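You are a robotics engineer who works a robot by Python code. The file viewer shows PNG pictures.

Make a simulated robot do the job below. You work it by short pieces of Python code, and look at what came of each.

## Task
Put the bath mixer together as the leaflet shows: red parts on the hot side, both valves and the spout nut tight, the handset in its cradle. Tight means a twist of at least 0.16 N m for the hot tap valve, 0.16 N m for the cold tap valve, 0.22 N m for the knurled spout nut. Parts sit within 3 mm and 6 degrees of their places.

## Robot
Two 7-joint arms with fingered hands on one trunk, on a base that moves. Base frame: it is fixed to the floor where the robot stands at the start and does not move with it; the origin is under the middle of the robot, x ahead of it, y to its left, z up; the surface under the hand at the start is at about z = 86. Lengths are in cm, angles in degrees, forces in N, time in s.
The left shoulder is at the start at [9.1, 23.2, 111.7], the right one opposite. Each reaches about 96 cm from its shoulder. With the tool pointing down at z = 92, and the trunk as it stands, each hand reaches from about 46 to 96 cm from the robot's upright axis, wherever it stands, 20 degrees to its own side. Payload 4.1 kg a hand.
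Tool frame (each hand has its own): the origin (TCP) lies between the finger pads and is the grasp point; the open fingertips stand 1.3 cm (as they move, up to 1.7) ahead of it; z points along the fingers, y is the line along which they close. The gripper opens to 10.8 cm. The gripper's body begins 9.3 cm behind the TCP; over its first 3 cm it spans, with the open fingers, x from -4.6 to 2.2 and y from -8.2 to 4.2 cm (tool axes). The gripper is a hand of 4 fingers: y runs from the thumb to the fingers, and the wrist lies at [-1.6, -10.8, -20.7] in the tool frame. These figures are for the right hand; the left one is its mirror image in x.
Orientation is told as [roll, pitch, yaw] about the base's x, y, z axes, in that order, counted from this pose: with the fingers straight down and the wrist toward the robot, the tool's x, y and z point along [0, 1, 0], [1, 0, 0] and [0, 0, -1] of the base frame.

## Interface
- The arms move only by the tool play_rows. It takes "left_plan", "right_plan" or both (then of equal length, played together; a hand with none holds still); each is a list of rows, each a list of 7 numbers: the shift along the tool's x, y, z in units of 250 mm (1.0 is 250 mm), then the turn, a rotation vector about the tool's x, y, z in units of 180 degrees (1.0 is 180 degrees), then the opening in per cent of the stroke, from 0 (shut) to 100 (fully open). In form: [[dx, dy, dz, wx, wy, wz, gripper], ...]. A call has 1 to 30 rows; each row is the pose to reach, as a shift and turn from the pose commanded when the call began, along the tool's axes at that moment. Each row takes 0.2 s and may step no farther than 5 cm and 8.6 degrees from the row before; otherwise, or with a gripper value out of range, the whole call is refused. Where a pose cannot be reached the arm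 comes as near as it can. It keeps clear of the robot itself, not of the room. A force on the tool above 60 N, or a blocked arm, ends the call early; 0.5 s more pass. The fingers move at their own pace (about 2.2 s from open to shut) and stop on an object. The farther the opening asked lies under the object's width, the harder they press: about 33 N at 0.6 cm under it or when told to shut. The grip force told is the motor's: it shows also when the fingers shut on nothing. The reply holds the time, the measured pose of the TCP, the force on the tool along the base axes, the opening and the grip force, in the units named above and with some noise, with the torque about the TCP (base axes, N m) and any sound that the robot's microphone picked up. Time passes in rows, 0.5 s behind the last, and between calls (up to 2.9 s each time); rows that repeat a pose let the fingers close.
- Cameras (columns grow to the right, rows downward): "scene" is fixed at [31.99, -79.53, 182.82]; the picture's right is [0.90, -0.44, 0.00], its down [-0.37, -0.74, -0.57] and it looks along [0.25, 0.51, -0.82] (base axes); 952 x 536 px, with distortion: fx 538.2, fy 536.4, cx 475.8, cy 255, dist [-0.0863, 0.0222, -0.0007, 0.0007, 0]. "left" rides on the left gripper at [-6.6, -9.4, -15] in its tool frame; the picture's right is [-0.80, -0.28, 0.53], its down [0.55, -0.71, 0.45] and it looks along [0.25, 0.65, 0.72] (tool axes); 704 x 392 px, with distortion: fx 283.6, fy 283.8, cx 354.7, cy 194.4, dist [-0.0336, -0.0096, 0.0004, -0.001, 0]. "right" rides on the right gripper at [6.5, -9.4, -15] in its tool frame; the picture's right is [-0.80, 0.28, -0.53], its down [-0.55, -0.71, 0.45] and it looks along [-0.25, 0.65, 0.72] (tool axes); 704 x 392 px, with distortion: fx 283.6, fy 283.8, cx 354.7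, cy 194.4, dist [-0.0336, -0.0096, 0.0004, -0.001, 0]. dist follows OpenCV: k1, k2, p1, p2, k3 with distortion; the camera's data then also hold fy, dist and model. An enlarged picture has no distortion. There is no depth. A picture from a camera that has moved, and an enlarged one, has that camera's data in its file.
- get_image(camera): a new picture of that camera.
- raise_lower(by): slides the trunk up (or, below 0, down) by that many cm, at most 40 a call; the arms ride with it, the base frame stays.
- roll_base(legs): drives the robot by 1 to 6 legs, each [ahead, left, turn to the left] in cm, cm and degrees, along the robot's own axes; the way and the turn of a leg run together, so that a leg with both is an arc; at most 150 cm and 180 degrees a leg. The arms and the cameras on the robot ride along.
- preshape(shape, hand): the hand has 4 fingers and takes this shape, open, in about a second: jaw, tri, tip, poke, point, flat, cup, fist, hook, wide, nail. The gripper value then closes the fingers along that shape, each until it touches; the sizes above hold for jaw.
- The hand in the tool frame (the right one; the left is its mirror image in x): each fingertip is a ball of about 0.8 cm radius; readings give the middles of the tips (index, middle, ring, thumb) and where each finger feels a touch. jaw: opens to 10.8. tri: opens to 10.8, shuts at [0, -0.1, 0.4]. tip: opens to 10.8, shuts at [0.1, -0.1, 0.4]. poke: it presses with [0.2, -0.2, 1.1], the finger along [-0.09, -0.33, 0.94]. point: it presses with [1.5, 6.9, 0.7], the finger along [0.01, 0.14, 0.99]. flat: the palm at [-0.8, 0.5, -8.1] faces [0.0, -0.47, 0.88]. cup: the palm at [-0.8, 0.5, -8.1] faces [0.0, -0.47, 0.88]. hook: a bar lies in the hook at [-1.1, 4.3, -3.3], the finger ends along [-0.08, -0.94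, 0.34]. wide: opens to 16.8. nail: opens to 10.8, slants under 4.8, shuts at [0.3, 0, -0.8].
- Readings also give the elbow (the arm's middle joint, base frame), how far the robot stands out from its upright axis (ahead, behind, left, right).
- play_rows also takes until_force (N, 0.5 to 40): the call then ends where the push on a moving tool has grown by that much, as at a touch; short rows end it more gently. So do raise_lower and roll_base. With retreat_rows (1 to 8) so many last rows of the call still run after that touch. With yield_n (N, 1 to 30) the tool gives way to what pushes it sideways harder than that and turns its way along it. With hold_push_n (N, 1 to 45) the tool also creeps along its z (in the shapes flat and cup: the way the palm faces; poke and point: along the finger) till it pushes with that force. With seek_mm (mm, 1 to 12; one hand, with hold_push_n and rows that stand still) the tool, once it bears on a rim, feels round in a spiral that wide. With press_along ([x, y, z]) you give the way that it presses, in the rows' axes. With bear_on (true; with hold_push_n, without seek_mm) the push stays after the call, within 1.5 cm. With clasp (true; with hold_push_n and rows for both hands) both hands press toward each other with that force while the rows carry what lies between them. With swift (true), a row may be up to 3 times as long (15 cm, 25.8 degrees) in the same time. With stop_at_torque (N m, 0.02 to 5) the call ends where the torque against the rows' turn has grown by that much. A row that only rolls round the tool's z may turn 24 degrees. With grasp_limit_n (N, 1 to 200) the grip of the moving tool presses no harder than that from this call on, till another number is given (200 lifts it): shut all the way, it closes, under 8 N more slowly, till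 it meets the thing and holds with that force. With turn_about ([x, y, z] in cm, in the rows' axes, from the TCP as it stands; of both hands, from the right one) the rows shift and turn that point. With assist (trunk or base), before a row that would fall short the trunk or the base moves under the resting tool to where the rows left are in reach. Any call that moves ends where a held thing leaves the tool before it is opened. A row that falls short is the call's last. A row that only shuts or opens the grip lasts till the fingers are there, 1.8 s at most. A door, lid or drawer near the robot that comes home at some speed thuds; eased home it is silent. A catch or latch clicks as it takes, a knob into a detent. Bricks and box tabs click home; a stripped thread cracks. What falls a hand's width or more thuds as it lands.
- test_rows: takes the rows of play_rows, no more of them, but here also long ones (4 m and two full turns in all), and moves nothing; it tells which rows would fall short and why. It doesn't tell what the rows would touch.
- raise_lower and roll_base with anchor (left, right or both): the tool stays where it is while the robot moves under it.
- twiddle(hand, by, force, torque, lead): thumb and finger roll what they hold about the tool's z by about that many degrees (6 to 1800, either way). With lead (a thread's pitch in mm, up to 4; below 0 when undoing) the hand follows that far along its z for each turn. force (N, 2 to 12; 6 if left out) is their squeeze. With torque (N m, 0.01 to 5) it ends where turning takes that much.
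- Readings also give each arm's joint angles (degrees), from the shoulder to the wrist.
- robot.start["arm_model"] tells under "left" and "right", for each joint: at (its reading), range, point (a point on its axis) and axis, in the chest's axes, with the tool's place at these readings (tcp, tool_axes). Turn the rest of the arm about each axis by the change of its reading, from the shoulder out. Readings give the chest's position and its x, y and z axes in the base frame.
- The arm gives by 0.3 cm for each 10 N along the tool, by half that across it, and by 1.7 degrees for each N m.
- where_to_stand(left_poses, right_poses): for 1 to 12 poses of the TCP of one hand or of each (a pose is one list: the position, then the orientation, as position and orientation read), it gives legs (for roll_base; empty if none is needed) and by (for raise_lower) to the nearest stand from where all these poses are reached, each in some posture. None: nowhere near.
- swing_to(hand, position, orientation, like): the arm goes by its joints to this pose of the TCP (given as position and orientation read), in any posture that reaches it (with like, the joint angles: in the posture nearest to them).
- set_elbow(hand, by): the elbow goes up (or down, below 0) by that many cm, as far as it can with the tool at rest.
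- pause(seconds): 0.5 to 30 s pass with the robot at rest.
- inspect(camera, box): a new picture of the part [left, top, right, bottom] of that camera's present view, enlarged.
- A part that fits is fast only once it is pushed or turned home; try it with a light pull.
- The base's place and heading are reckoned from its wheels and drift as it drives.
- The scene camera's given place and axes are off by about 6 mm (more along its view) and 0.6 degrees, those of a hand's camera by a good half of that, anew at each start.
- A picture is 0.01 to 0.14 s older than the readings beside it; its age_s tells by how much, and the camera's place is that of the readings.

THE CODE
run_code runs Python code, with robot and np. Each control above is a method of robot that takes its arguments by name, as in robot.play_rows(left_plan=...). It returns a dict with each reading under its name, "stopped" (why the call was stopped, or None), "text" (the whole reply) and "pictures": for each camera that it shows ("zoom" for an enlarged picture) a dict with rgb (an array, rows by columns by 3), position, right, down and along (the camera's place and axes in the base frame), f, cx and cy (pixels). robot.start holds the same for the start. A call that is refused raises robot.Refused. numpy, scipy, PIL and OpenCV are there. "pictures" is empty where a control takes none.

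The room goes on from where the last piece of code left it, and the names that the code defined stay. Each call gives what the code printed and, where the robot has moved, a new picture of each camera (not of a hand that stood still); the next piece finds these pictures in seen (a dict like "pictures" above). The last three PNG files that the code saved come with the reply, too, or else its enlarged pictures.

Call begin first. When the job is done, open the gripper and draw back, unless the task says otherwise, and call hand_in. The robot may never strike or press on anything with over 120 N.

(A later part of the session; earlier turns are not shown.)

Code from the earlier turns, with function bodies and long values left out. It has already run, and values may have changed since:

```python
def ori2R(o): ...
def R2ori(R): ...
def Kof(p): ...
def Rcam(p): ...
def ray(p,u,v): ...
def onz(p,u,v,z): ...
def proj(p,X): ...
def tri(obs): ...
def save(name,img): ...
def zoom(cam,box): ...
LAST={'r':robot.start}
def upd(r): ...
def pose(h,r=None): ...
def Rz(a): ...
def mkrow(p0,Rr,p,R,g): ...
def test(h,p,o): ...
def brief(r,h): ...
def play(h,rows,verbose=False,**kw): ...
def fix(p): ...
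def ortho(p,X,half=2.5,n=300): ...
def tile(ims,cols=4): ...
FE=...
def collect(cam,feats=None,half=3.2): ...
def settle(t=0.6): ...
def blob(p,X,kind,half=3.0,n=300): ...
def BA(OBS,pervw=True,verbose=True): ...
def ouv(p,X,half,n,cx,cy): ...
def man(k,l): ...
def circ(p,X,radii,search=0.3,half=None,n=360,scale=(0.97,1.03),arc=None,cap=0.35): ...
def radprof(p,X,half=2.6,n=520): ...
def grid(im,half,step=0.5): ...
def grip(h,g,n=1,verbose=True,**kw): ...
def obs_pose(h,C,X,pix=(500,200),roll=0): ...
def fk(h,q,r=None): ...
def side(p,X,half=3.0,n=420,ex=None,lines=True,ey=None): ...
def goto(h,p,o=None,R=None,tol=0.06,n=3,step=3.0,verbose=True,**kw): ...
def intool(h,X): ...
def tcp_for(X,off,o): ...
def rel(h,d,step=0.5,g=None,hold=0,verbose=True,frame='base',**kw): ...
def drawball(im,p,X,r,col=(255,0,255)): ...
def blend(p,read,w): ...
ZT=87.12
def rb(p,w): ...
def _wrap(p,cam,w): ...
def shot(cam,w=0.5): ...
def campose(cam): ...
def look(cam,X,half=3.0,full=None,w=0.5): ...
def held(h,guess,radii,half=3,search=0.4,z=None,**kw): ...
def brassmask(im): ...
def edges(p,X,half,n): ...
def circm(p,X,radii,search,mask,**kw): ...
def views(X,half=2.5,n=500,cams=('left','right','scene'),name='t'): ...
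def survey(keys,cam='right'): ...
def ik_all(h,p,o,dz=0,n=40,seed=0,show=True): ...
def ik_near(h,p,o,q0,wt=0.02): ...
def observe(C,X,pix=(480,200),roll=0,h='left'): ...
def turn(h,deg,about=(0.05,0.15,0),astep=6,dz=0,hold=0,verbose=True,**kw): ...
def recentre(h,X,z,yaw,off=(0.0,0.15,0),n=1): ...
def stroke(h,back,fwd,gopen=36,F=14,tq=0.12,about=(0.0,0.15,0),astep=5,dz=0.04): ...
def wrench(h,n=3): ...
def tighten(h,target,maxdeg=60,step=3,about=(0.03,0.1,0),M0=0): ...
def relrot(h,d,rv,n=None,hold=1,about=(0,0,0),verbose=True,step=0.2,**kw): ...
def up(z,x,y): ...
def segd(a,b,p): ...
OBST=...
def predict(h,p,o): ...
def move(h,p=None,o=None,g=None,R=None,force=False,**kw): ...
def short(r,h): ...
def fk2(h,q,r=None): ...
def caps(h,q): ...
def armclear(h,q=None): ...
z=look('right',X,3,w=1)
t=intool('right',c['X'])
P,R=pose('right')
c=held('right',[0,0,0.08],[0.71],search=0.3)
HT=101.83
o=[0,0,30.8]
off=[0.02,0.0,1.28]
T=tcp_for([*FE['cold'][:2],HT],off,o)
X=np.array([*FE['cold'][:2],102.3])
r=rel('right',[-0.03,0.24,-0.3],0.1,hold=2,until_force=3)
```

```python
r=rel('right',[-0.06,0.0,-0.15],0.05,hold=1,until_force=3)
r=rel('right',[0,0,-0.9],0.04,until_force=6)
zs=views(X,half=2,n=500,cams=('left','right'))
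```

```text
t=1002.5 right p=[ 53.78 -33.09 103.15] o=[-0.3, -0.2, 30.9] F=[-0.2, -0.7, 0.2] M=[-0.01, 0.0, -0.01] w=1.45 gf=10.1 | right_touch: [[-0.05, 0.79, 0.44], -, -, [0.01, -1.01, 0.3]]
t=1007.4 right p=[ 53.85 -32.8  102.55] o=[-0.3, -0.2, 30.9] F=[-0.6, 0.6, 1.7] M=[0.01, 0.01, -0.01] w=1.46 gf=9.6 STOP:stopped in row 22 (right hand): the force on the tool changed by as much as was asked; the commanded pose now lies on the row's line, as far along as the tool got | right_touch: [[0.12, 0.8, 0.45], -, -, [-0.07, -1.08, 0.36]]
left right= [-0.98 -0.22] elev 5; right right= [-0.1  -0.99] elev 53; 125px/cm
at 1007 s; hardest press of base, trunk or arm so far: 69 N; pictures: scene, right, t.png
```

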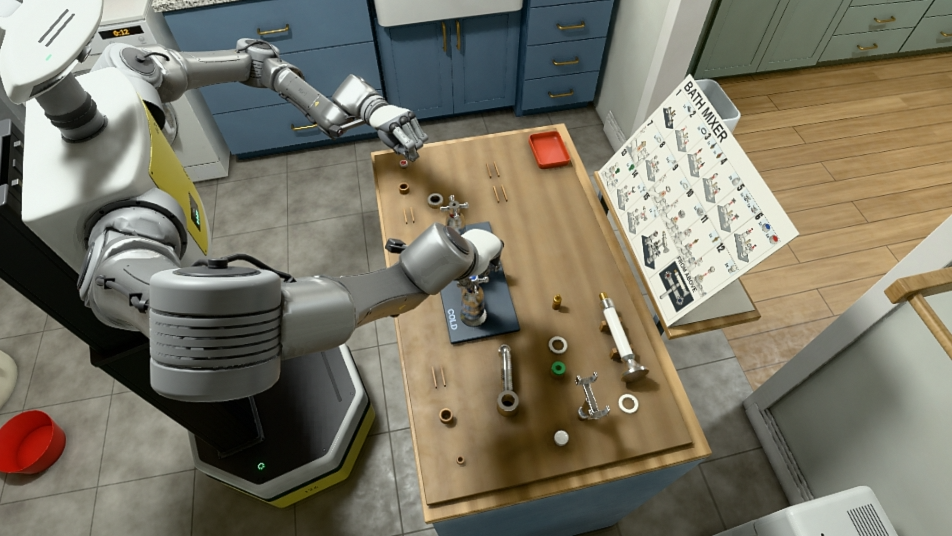

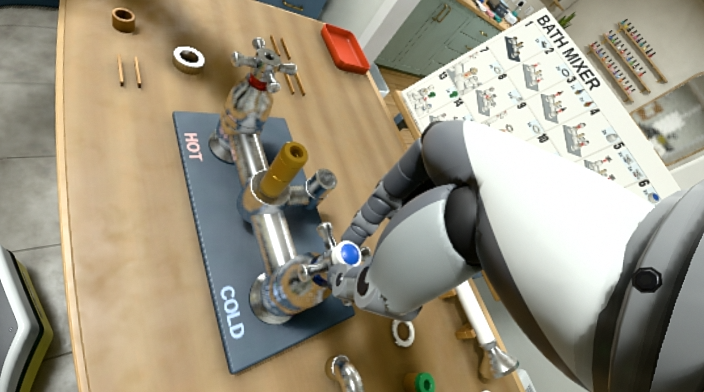

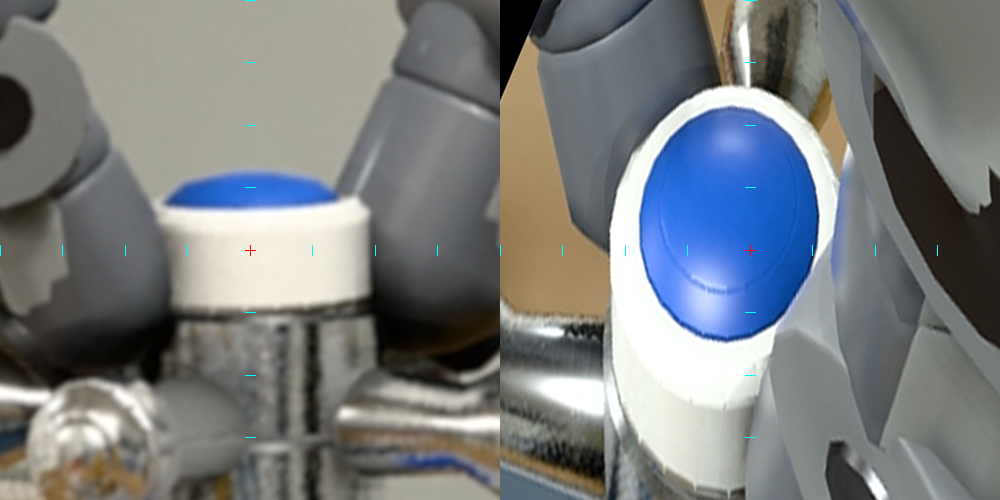

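```python
grip('right',26,4,verbose=False); r=rel('right',[0,0,2.3],0.4,until_force=4)
r=grip('right',1,6,verbose=False); print(r['right_fingertips'])
r=rel('right',[0,0,-0.6],0.15,until_force=3,verbose=False)
r=rel('right',[0,0,-0.9],0.035,until_force=10); print(wrench('right',1))
zs=views(X+[0,0,0.5],half=2,n=500,cams=('left','right'))
```

```text
t=1011.1 right p=[ 53.9  -32.99 104.9 ] o=[-0.3, -0.3, 31.0] F=[-0.8, -1.1, -0.9] M=[0.02, 0.0, -0.02] w=2.8 gf=0.0
[[0.23, 0.45, 0.4], [-0.91, -0.35, -5.73], [-2.63, -0.64, -6.58], [0.14, -0.73, 0.3]]
t=1019.3 right p=[ 53.87 -32.86 103.96] o=[-0.3, -0.2, 30.9] F=[-0.1, -0.8, 3.0] M=[0.01, 0.02, 0.02] w=0.01 gf=8.3 STOP:stopped in row 19 (right hand): the force on the tool changed by as much as was asked; the commanded pose now lies on the row's line, as far along as the tool got | heard: snap | right_touch: [-, -, -, [0.09, -0.38, 0.8]]
(array([-0.34, -0.85,  3.85]), array([-0.04, -0.02, -0.02]))
left right= [-0.98 -0.22] elev 4; right right= [-0.1 -1. ] elev 55; 125px/cm
at 1020 s; hardest press of base, trunk or arm so far: 69 N; pictures: scene, right, t.png
```

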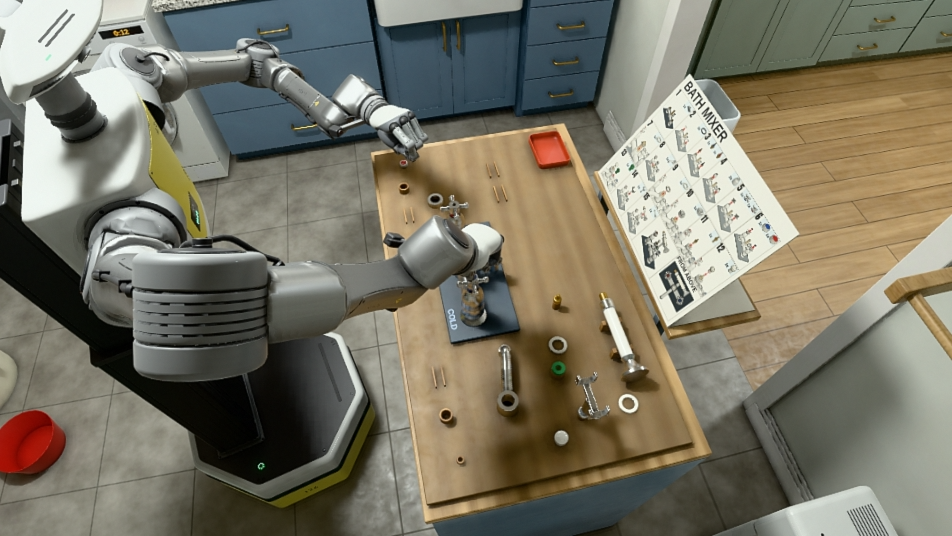

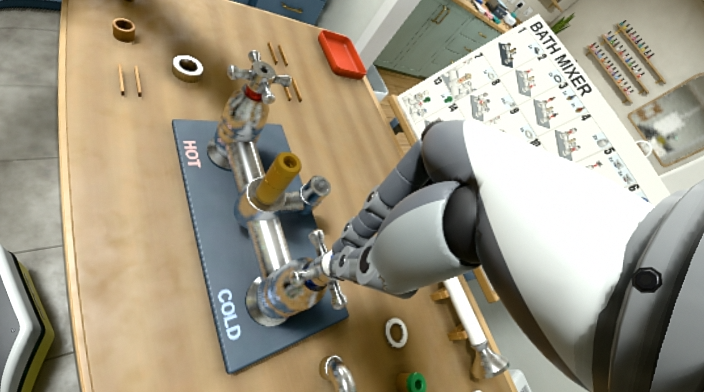

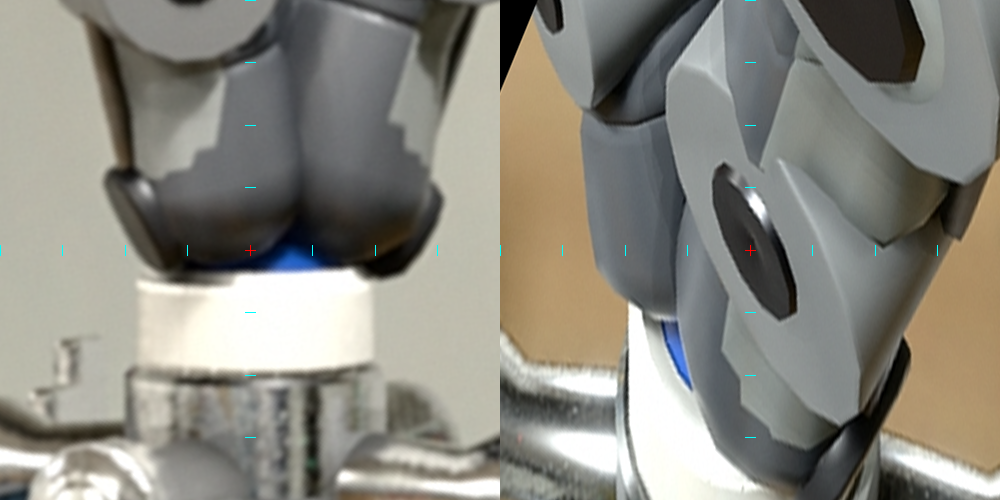

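```python
r=rel('right',[0,0,3],0.5,verbose=False); r=rel('right',[-2,-12,9],2,verbose=False)
OBST['cold']=([53.77,-33.01,100.3],3.0)
i1=side(look('left',X,3),X,2.5,500)
LAST['r']=robot.preshape(shape='fist',hand='right')
r=robot.swing_to(hand='right',position=[52,-50,116],orientation=[0,0,30],like=[30,85,-10,105,100,-70,0]); LAST['r']=r; print(short(r,'right'),r['right_joint angles'])
P,R=obs_pose('right',[34,-55,107],[58.2,-15.55,102],(225,200),0); print(P,R2ori(R),predict('right',P,R2ori(R)))
observe([34,-55,107],[58.2,-15.55,102],(225,200),0,h='right')
r=rel('left',[0,8,4],2,verbose=False)
r=move('left',[56,11,106],[0,0,-30],verbose=False); print(r['left_joint angles'],armclear('left'))
LAST['r']=robot.preshape(shape='tip',hand='left'); r=grip('left',32,8,grasp_limit_n=200)
save('a',i1)
```

```text
t=1028.9 right p=[ 52.13 -50.   115.89] o=[0.0, -0.1, 30.2] F=[-0.3, -0.6, 0.2] M=[0.01, 0.04, 0.0] w=0.01 gf=0.1 [12.2, 84.1, 18.3, 113.3, 98.2, -82.4, -1.6]
[ 49.94 -44.93 106.27] [ -1.01 -56.18  54.09] (14.6, 'j6-cradle', -2.7)
observer [ 49.94 -44.93 106.27] [0.6, 39.3, 42.7, 108.5, 120.8, -77.5, -49.1]
[69.9, 62.8, -63.1, 135.7, 57.5, -71.9, 61.9] (31.0, 'cam-hot', 24.0)
t=1041.6 left p=[ 56.01  10.87 106.42] o=[0.1, -0.1, -29.9] F=[0.07, 0.07, -0.1] M=[0.0, -0.01, 0.02] w=3.5 gf=0.0 | left joints allow a turn about the tool's z of: [230.0, -110.0] | hardest press of base, trunk or arm so far: 69 N | stops so far: 1 [[-0.02, 2.5, 0.42], [1.0, -0.39, -5.11], [2.69, -0.81, -5.98], [0.2, -2.59, 0.27]]
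at 1042 s; hardest press of base, trunk or arm so far: 69 N; pictures: scene, right, left, a.png
```

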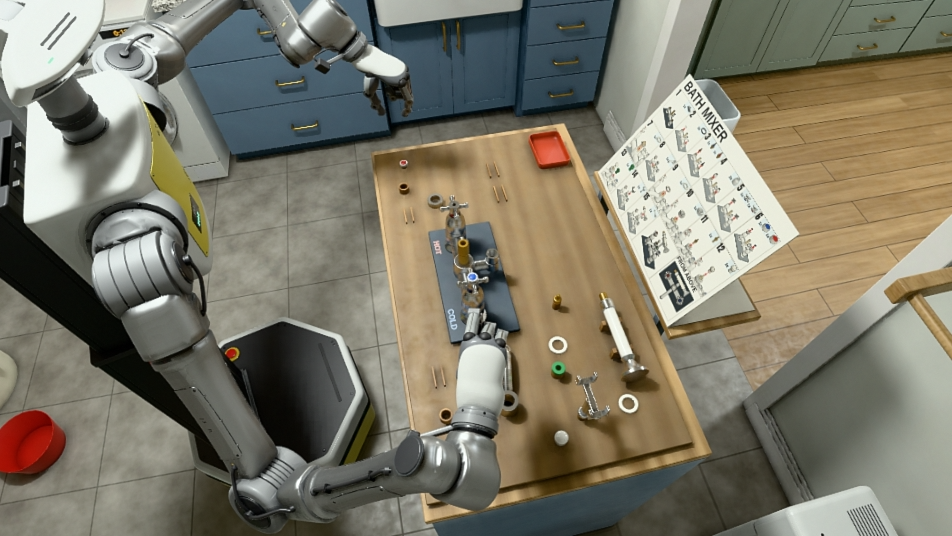

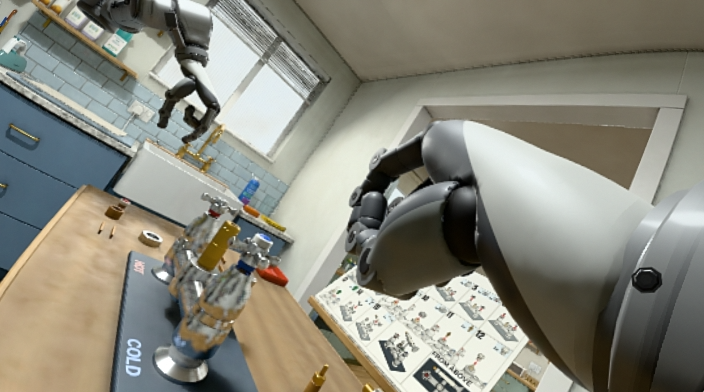

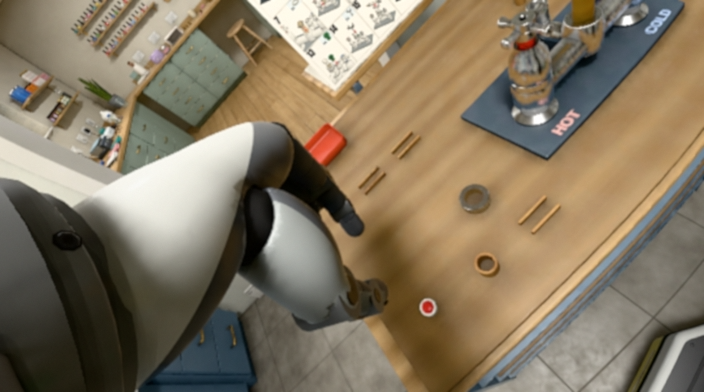

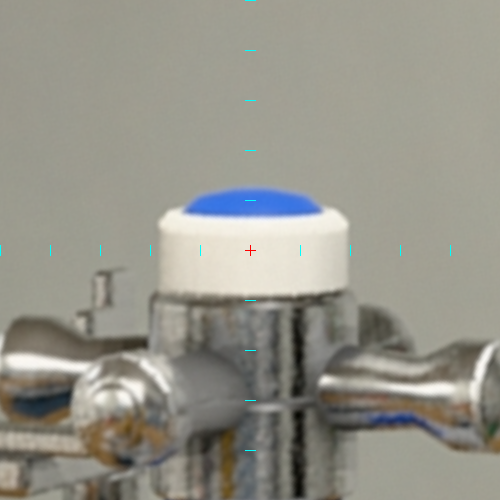

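```python
TA=np.radians(-14.2); TU=np.array([np.cos(TA),np.sin(TA),0]); TV=np.array([-np.sin(TA),np.cos(TA),0]); TC=np.array([64.5,-27.8,0])
def tabled(p):
    d=np.array(p)-TC; return np.linalg.norm([max(abs(d@TU)-26.5,0),max(abs(d@TV)-45,0),max(p[2]-(ZT+4),0)])
def armclear(h,q=None):
    q=LAST['r'][h+'_joint angles'] if q is None else q; best=(99,None)
    for lab,a,b,ra in caps(h,q):
        d=min(tabled(a+(b-a)*s) for s in np.linspace(0,1,6))-ra
        if d<best[0]: best=(round(float(d),1),lab+'-table')
        for nm,(p,rad) in OBST.items():
            d=segd(a,b,np.array(p,float))[0]-ra-rad
            if d<best[0]: best=(round(float(d),1),lab+'-'+nm)
    return best
print(LAST['r']['right_elbow'],armclear('right'))
o=[0,0,-30]; X=FE['capR']
r=goto('left',tcp_for(X,[0,0,3.5],o),o,n=1,step=1.5,until_force=3)
z=look('left',X,3,w=1); c=circ(z,[X[0],X[1],88.74],[0.71],0.4); t=intool('left',c['X']); print(c['X'],c['s'],t)
r=rel('left',[t[0]-0.0,t[1]+0.03,t[2]-0.08],0.25,frame='tool',hold=2,until_force=2.5)
c2=held('left',[0,0,0.05],[0.71],search=0.3); print(c2['t'],c2['s'])
zs=views(np.array([X[0],X[1],88.3]),half=2.8,n=500)
```

```text
[9.74, -49.78, 94.11] (7.7, 'fore2-table')
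t=1049.2 left p=[57.03 12.51 92.33] o=[0.0, -0.1, -29.9] F=[-0.3, -0.1, 0.4] M=[0.07, -0.05, 0.02] w=3.5 gf=0.1
[57.15 12.64 88.74] 0.973 [0.17 0.03 3.59]
t=1052.8 left p=[57.08 12.7  88.65] o=[0.1, -0.1, -29.9] F=[-0.12, 0.29, -0.12] M=[0.01, 0.0, 0.01] w=3.5 gf=0.1
[-0.08  0.05  0.05] 0.977
left right= [ 0.06 -1.  ] elev 55; right right= [ 0.95 -0.32] elev 15; scene right= [ 0.96 -0.26] elev 45; 89px/cm
at 1053 s; hardest press of base, trunk or arm so far: 69 N; pictures: scene, left, t.png
```

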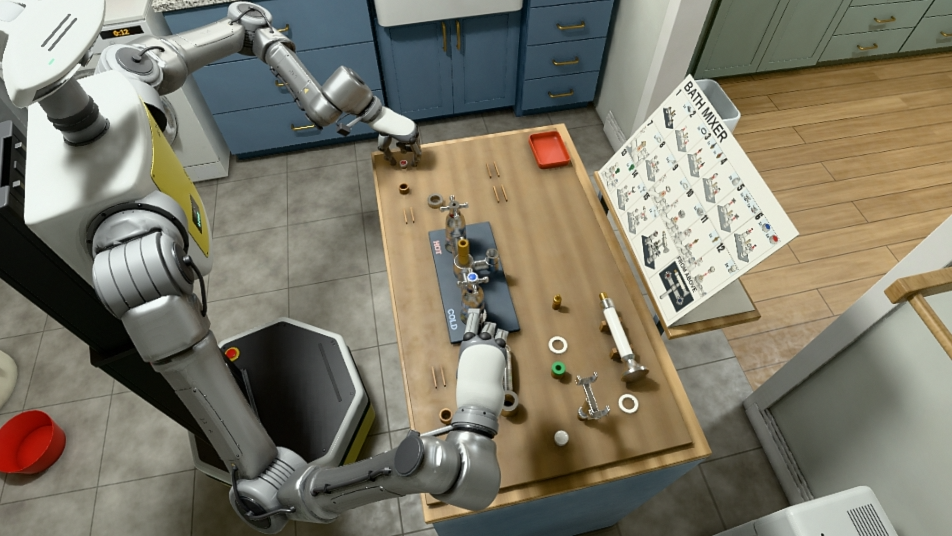

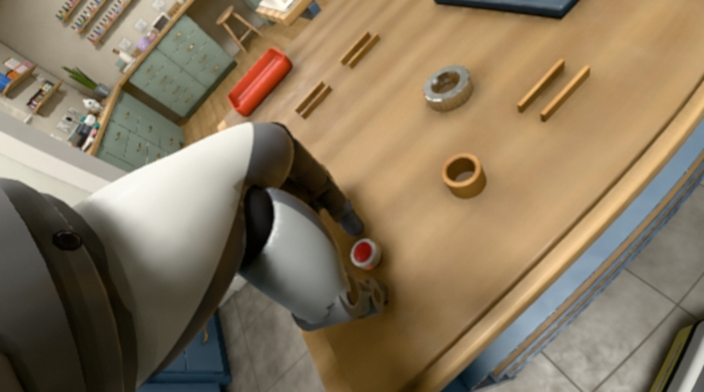

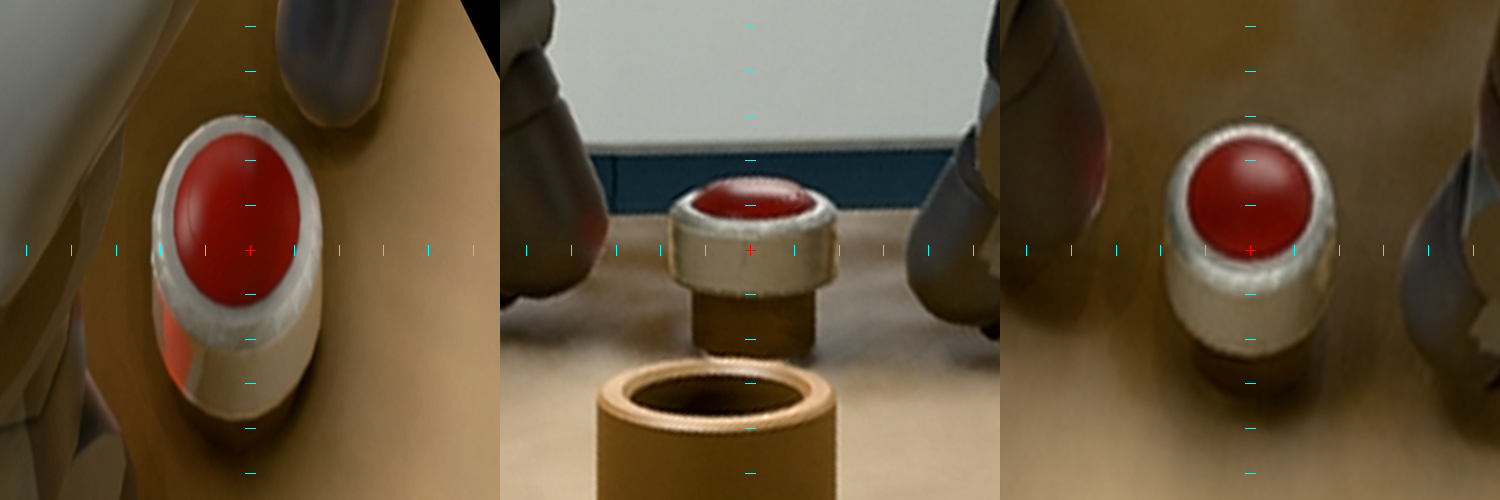

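```python
r=grip('left',0,8,grasp_limit_n=10)
r=rel('left',[0,0,2.5],0.3,until_force=6)
r=rel('left',[0,0,16],1.5,verbose=False)
c=held('left',[0,0,0.05],[0.71],search=0.3); print(c['t'],c['s'])
o=[0,0,-59.2]; off=[c['t'][0],c['t'][1],1.28]; T=tcp_for([*FE['hot'][:2],HT],off,o)
r=move('left',[T[0],T[1],107],o,step=2,astep=5,verbose=False); print(r['left_joint angles'])
r=goto('left',T+[0,0,1.3],o,step=1.0,n=1)
r=rel('left',[0,0,-0.8],0.2,hold=2,until_force=3)
X=np.array([*FE['hot'][:2],102.3]); zs=views(X,half=2,n=500)
```

```text
t=1055.9 left p=[57.09 12.7  88.63] o=[0.1, -0.1, -29.9] F=[0.8, -0.01, 0.19] M=[0.05, 0.0, -0.05] w=1.63 gf=10.0 | left joints allow a turn about the tool's z of: [230.0, -110.0] | hardest press of base, trunk or arm so far: 69 N | stops so far: 1 | left_touch: [[-0.07, 0.9, 0.39], -, -, [-0.11, -1.02, 0.3]] [[-0.06, 1.38, 0.44], [0.84, -0.3, -6.33], [2.7, -0.36, -7.06], [0.09, -1.58, 0.23]]
t=1058.2 left p=[57.11 12.49 91.27] o=[0.1, -0.1, -29.9] F=[0.3, 0.0, 0.2] M=[0.05, -0.01, -0.01] w=1.63 gf=10.3 | left_touch: [[-0.12, 0.91, 0.43], -, -, [-0.12, -0.97, 0.29]]
[-0.15 -0.    0.05] 1.0
[85.1, 28.5, -68.6, 107.0, 66.4, -64.0, 40.5]
t=1066.7 left p=[ 58.28 -15.49 104.38] o=[0.0, -0.1, -58.9] F=[0.1, 0.5, -0.8] M=[0.02, 0.02, 0.01] w=1.63 gf=10.5
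t=1068.1 left p=[ 58.06 -15.46 103.72] o=[-0.1, 0.0, -58.9] F=[0.08, 0.18, -0.14] M=[-0.02, 0.0, -0.02] w=1.63 gf=9.7 | left_touch: [[-0.05, 0.86, 0.39], -, -, [-0.16, -0.94, 0.31]]
left right= [-0.41 -0.91] elev 56; right right= [ 0.85 -0.52] elev 6; scene right= [ 0.92 -0.38] elev 49; 125px/cm
at 1068 s; hardest press of base, trunk or arm so far: 69 N; pictures: scene, left, t.png
```

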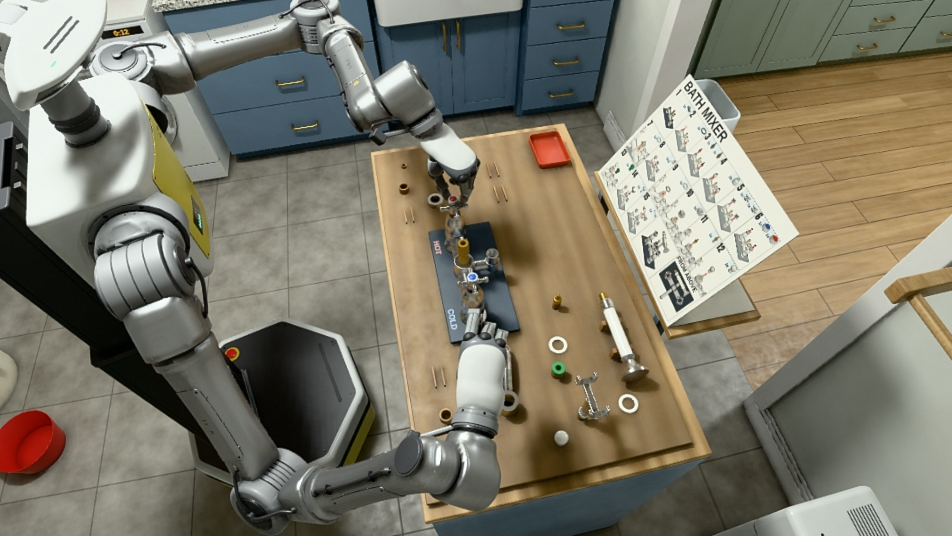

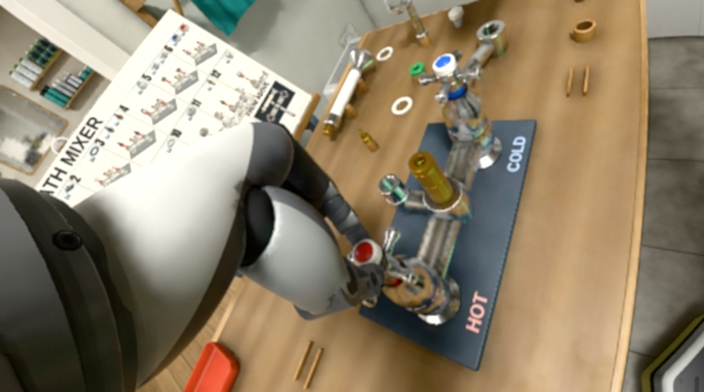

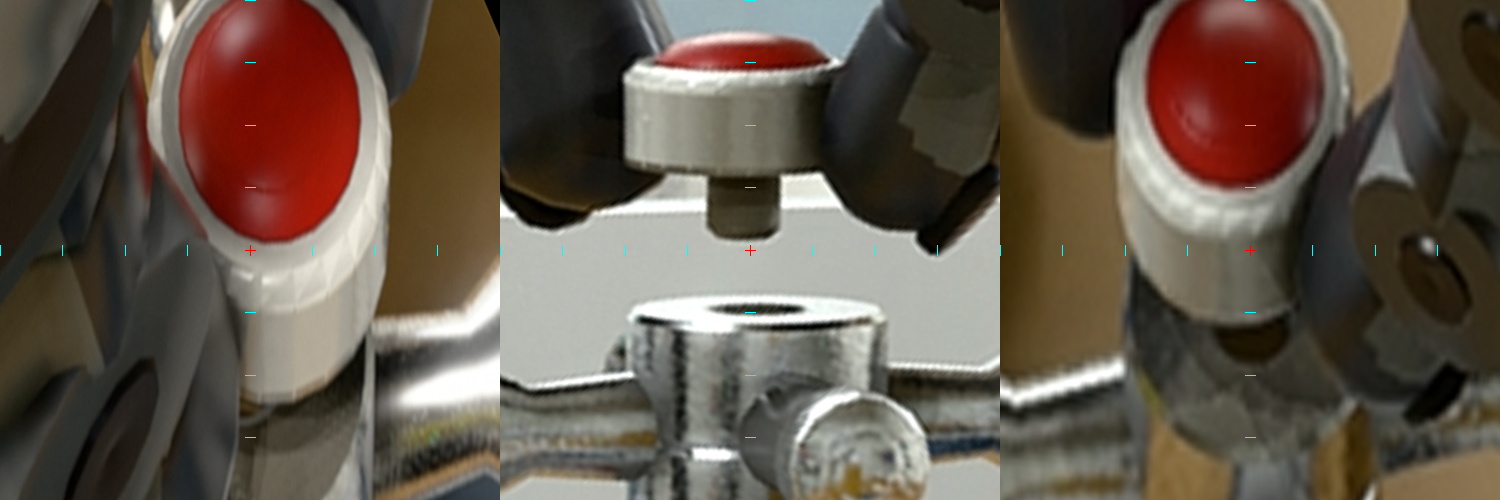

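```python
r=rel('left',[0.21,0.12,-0.35],0.1,hold=2,until_force=3)
zs=views(X,half=2,n=500)
```

```text
t=1069.7 left p=[ 58.38 -15.41 103.28] o=[-0.1, -0.1, -58.9] F=[0.57, 0.02, -0.09] M=[0.04, 0.02, -0.02] w=1.63 gf=10.5 | left_touch: [[-0.07, 0.89, 0.39], -, -, [-0.06, -1.01, 0.28]]
left right= [-0.42 -0.91] elev 56; right right= [ 0.85 -0.52] elev 6; scene right= [ 0.92 -0.38] elev 49; 125px/cm
at 1070 s; hardest press of base, trunk or arm so far: 69 N; pictures: scene, left, t.png
```

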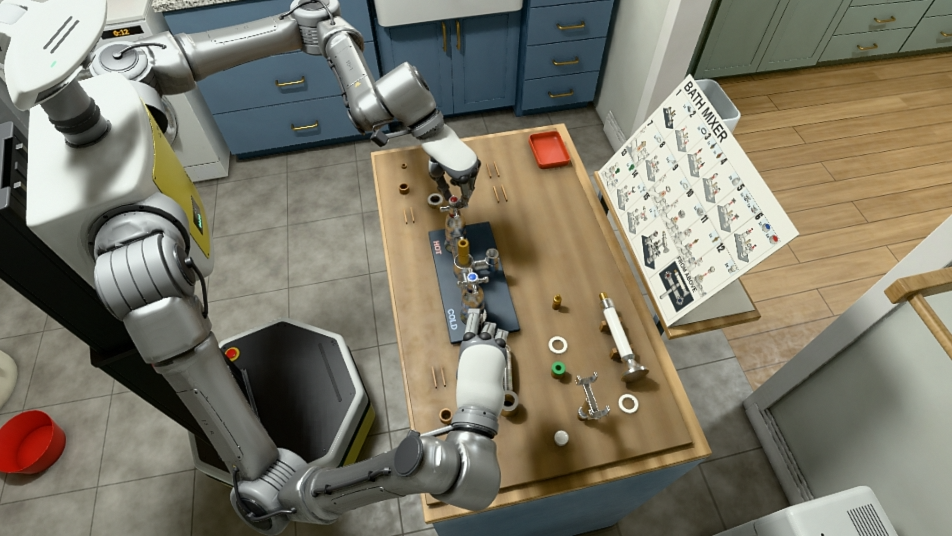

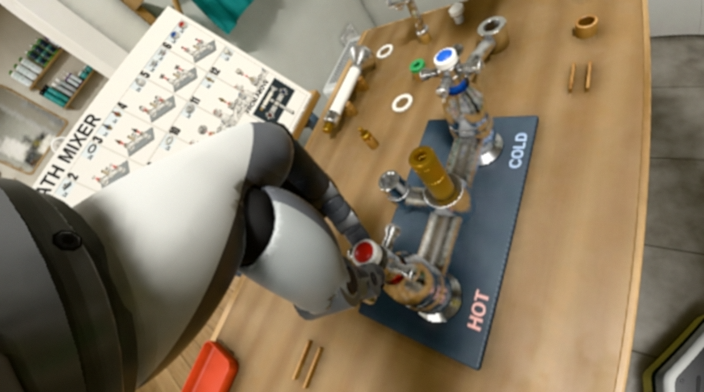

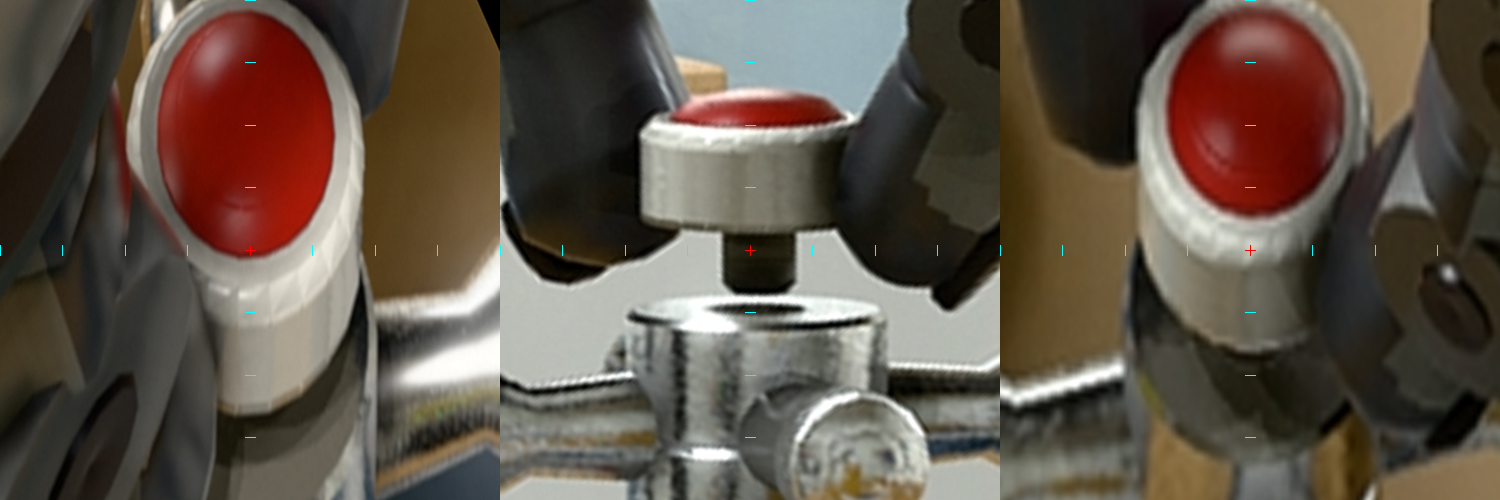

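```python
r=rel('left',[0,0,-0.95],0.04,until_force=5)
i1=side(look('right',X,2.3),X,2,500)
grip('left',26,4,verbose=False); r=rel('left',[0,0,2.3],0.4,until_force=4)
i2=side(look('right',X,2.3),X,2,500)
r=grip('left',1,6,verbose=False)
r=rel('left',[0,0,-0.6],0.15,until_force=3,verbose=False)
r=rel('left',[0,0,-0.9],0.035,until_force=10); print(wrench('left',1))
r=rel('left',[0,0,4],0.5)
i3=side(look('right',X,2.3),X,2,500); save('t',tile([i1,i2,i3],3))
```

```text
t=1075.0 left p=[ 58.47 -15.42 102.44] o=[0.0, -0.1, -58.9] F=[-0.2, 0.2, 1.8] M=[0.0, 0.03, -0.02] w=1.5 gf=9.1 | left_touch: [[-0.09, 0.78, 0.46], -, -, [-0.03, -1.08, 0.36]]
t=1078.8 left p=[ 58.46 -15.39 104.54] o=[-0.1, 0.0, -58.9] F=[0.0, -1.1, 0.1] M=[0.03, 0.0, 0.0] w=2.98 gf=0.0
t=1087.6 left p=[ 58.51 -15.5  103.97] o=[-0.1, -0.1, -58.9] F=[-0.3, -0.1, 2.3] M=[-0.03, 0.04, 0.03] w=0.0 gf=8.7 STOP:stopped in row 21 (left hand): the force on the tool changed by as much as was asked; the commanded pose now lies on the row's line, as far along as the tool got | heard: snap
(array([-0.27, -0.32,  3.21]), array([-0.03,  0.04, -0.05]))
t=1090.2 left p=[ 58.55 -15.47 107.84] o=[-0.1, -0.1, -58.9] F=[-0.6, -0.4, 0.4] M=[0.02, 0.0, 0.01] w=0.0 gf=10.4
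at 1090 s; hardest press of base, trunk or arm so far: 69 N; pictures: scene, left, t.png
```

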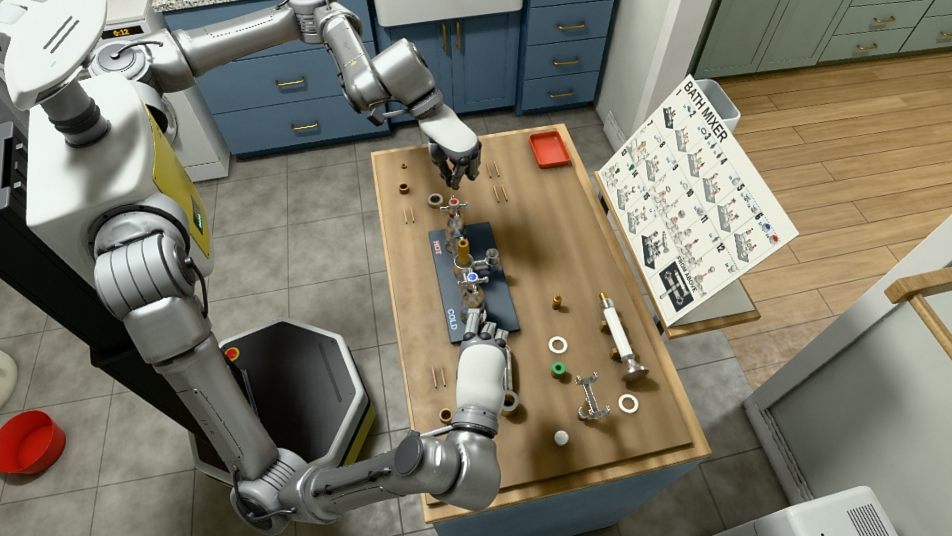

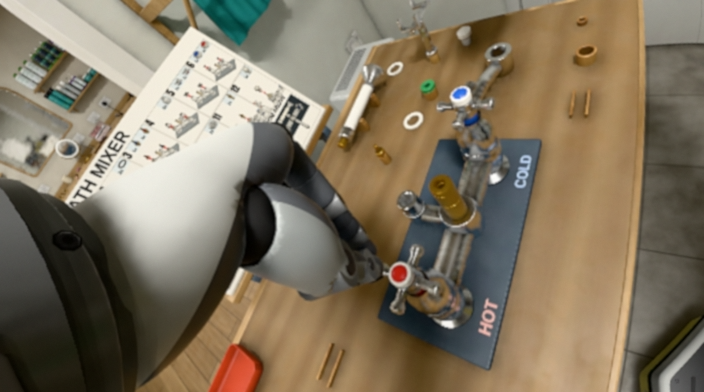

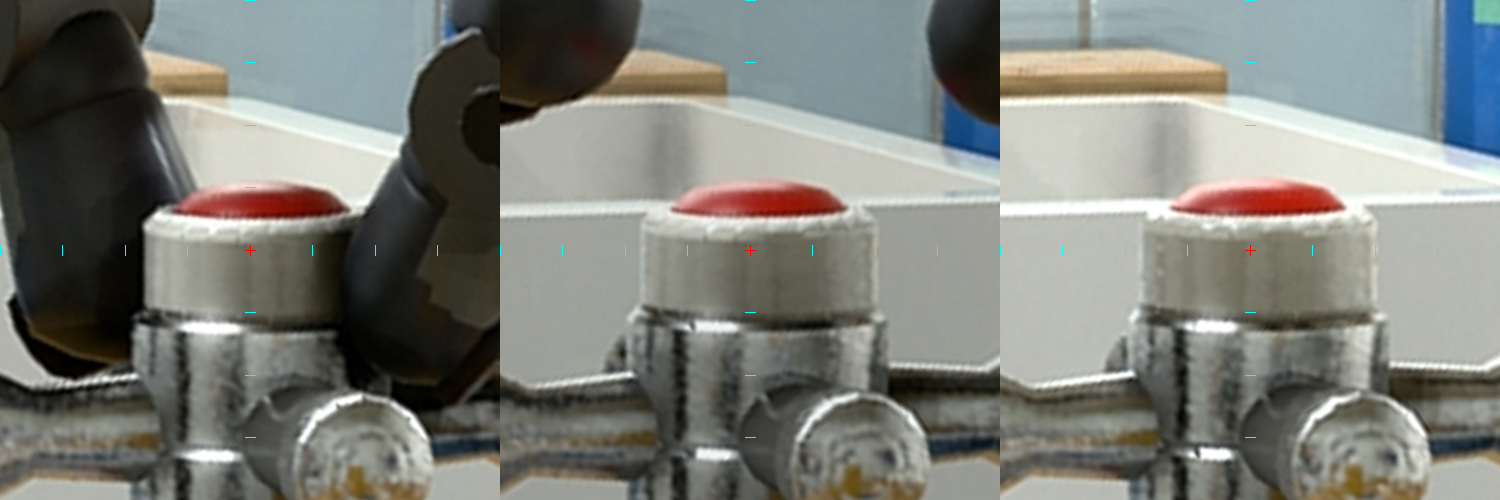

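```python
import inspect as _i
print(FE); print(OBST)
p=shot('scene'); save('s.png',p['rgb'])
```

```text
{'o1': array([ 71.49, -33.76,  87.25]), 'o2': array([ 58.74, -50.45,  87.27]), 'w1': array([ 65.85, -45.81,  87.49]), 'w2': array([ 71.3 , -61.88,  87.49]), 'green': array([ 62.67, -50.75,  89.63]), 'capB': array([ 39.35, -57.21,  88.78]), 'capR': array([57.04, 12.47, 88.86]), 'cold': array([ 53.77, -33.01,  95.89]), 'hot': array([ 58.2 , -15.55,  95.88]), 'post': array([ 55.99, -24.27, 100.85]), 'nut': array([59.49, -2.52, 87.2 ]), 'pin': array([ 70.3, -38. ,  90. ]), 'vB': array([ 40.39, -49.2 ,  89.55]), 'vR': array([54.14,  5.03, 89.55]), 's2': array([ 50.07, -41.83,  88.4 ]), 'hB': array([ 75.05, -13.3 ,  89.71]), 'hR': array([ 85.33, -23.62,  89.69])}
{'cold': ([53.77, -33.01, 100.3], 3.0), 'post': ([56, -24.27, 100.0], 1.2), 'hot': ([58.2, -15.55, 100.0], 3.0), 'cradle': ([62.25, -59.9, 96.5], 4.0)}
at 1092 s; hardest press of base, trunk or arm so far: 69 N; pictures: s.png.png
```

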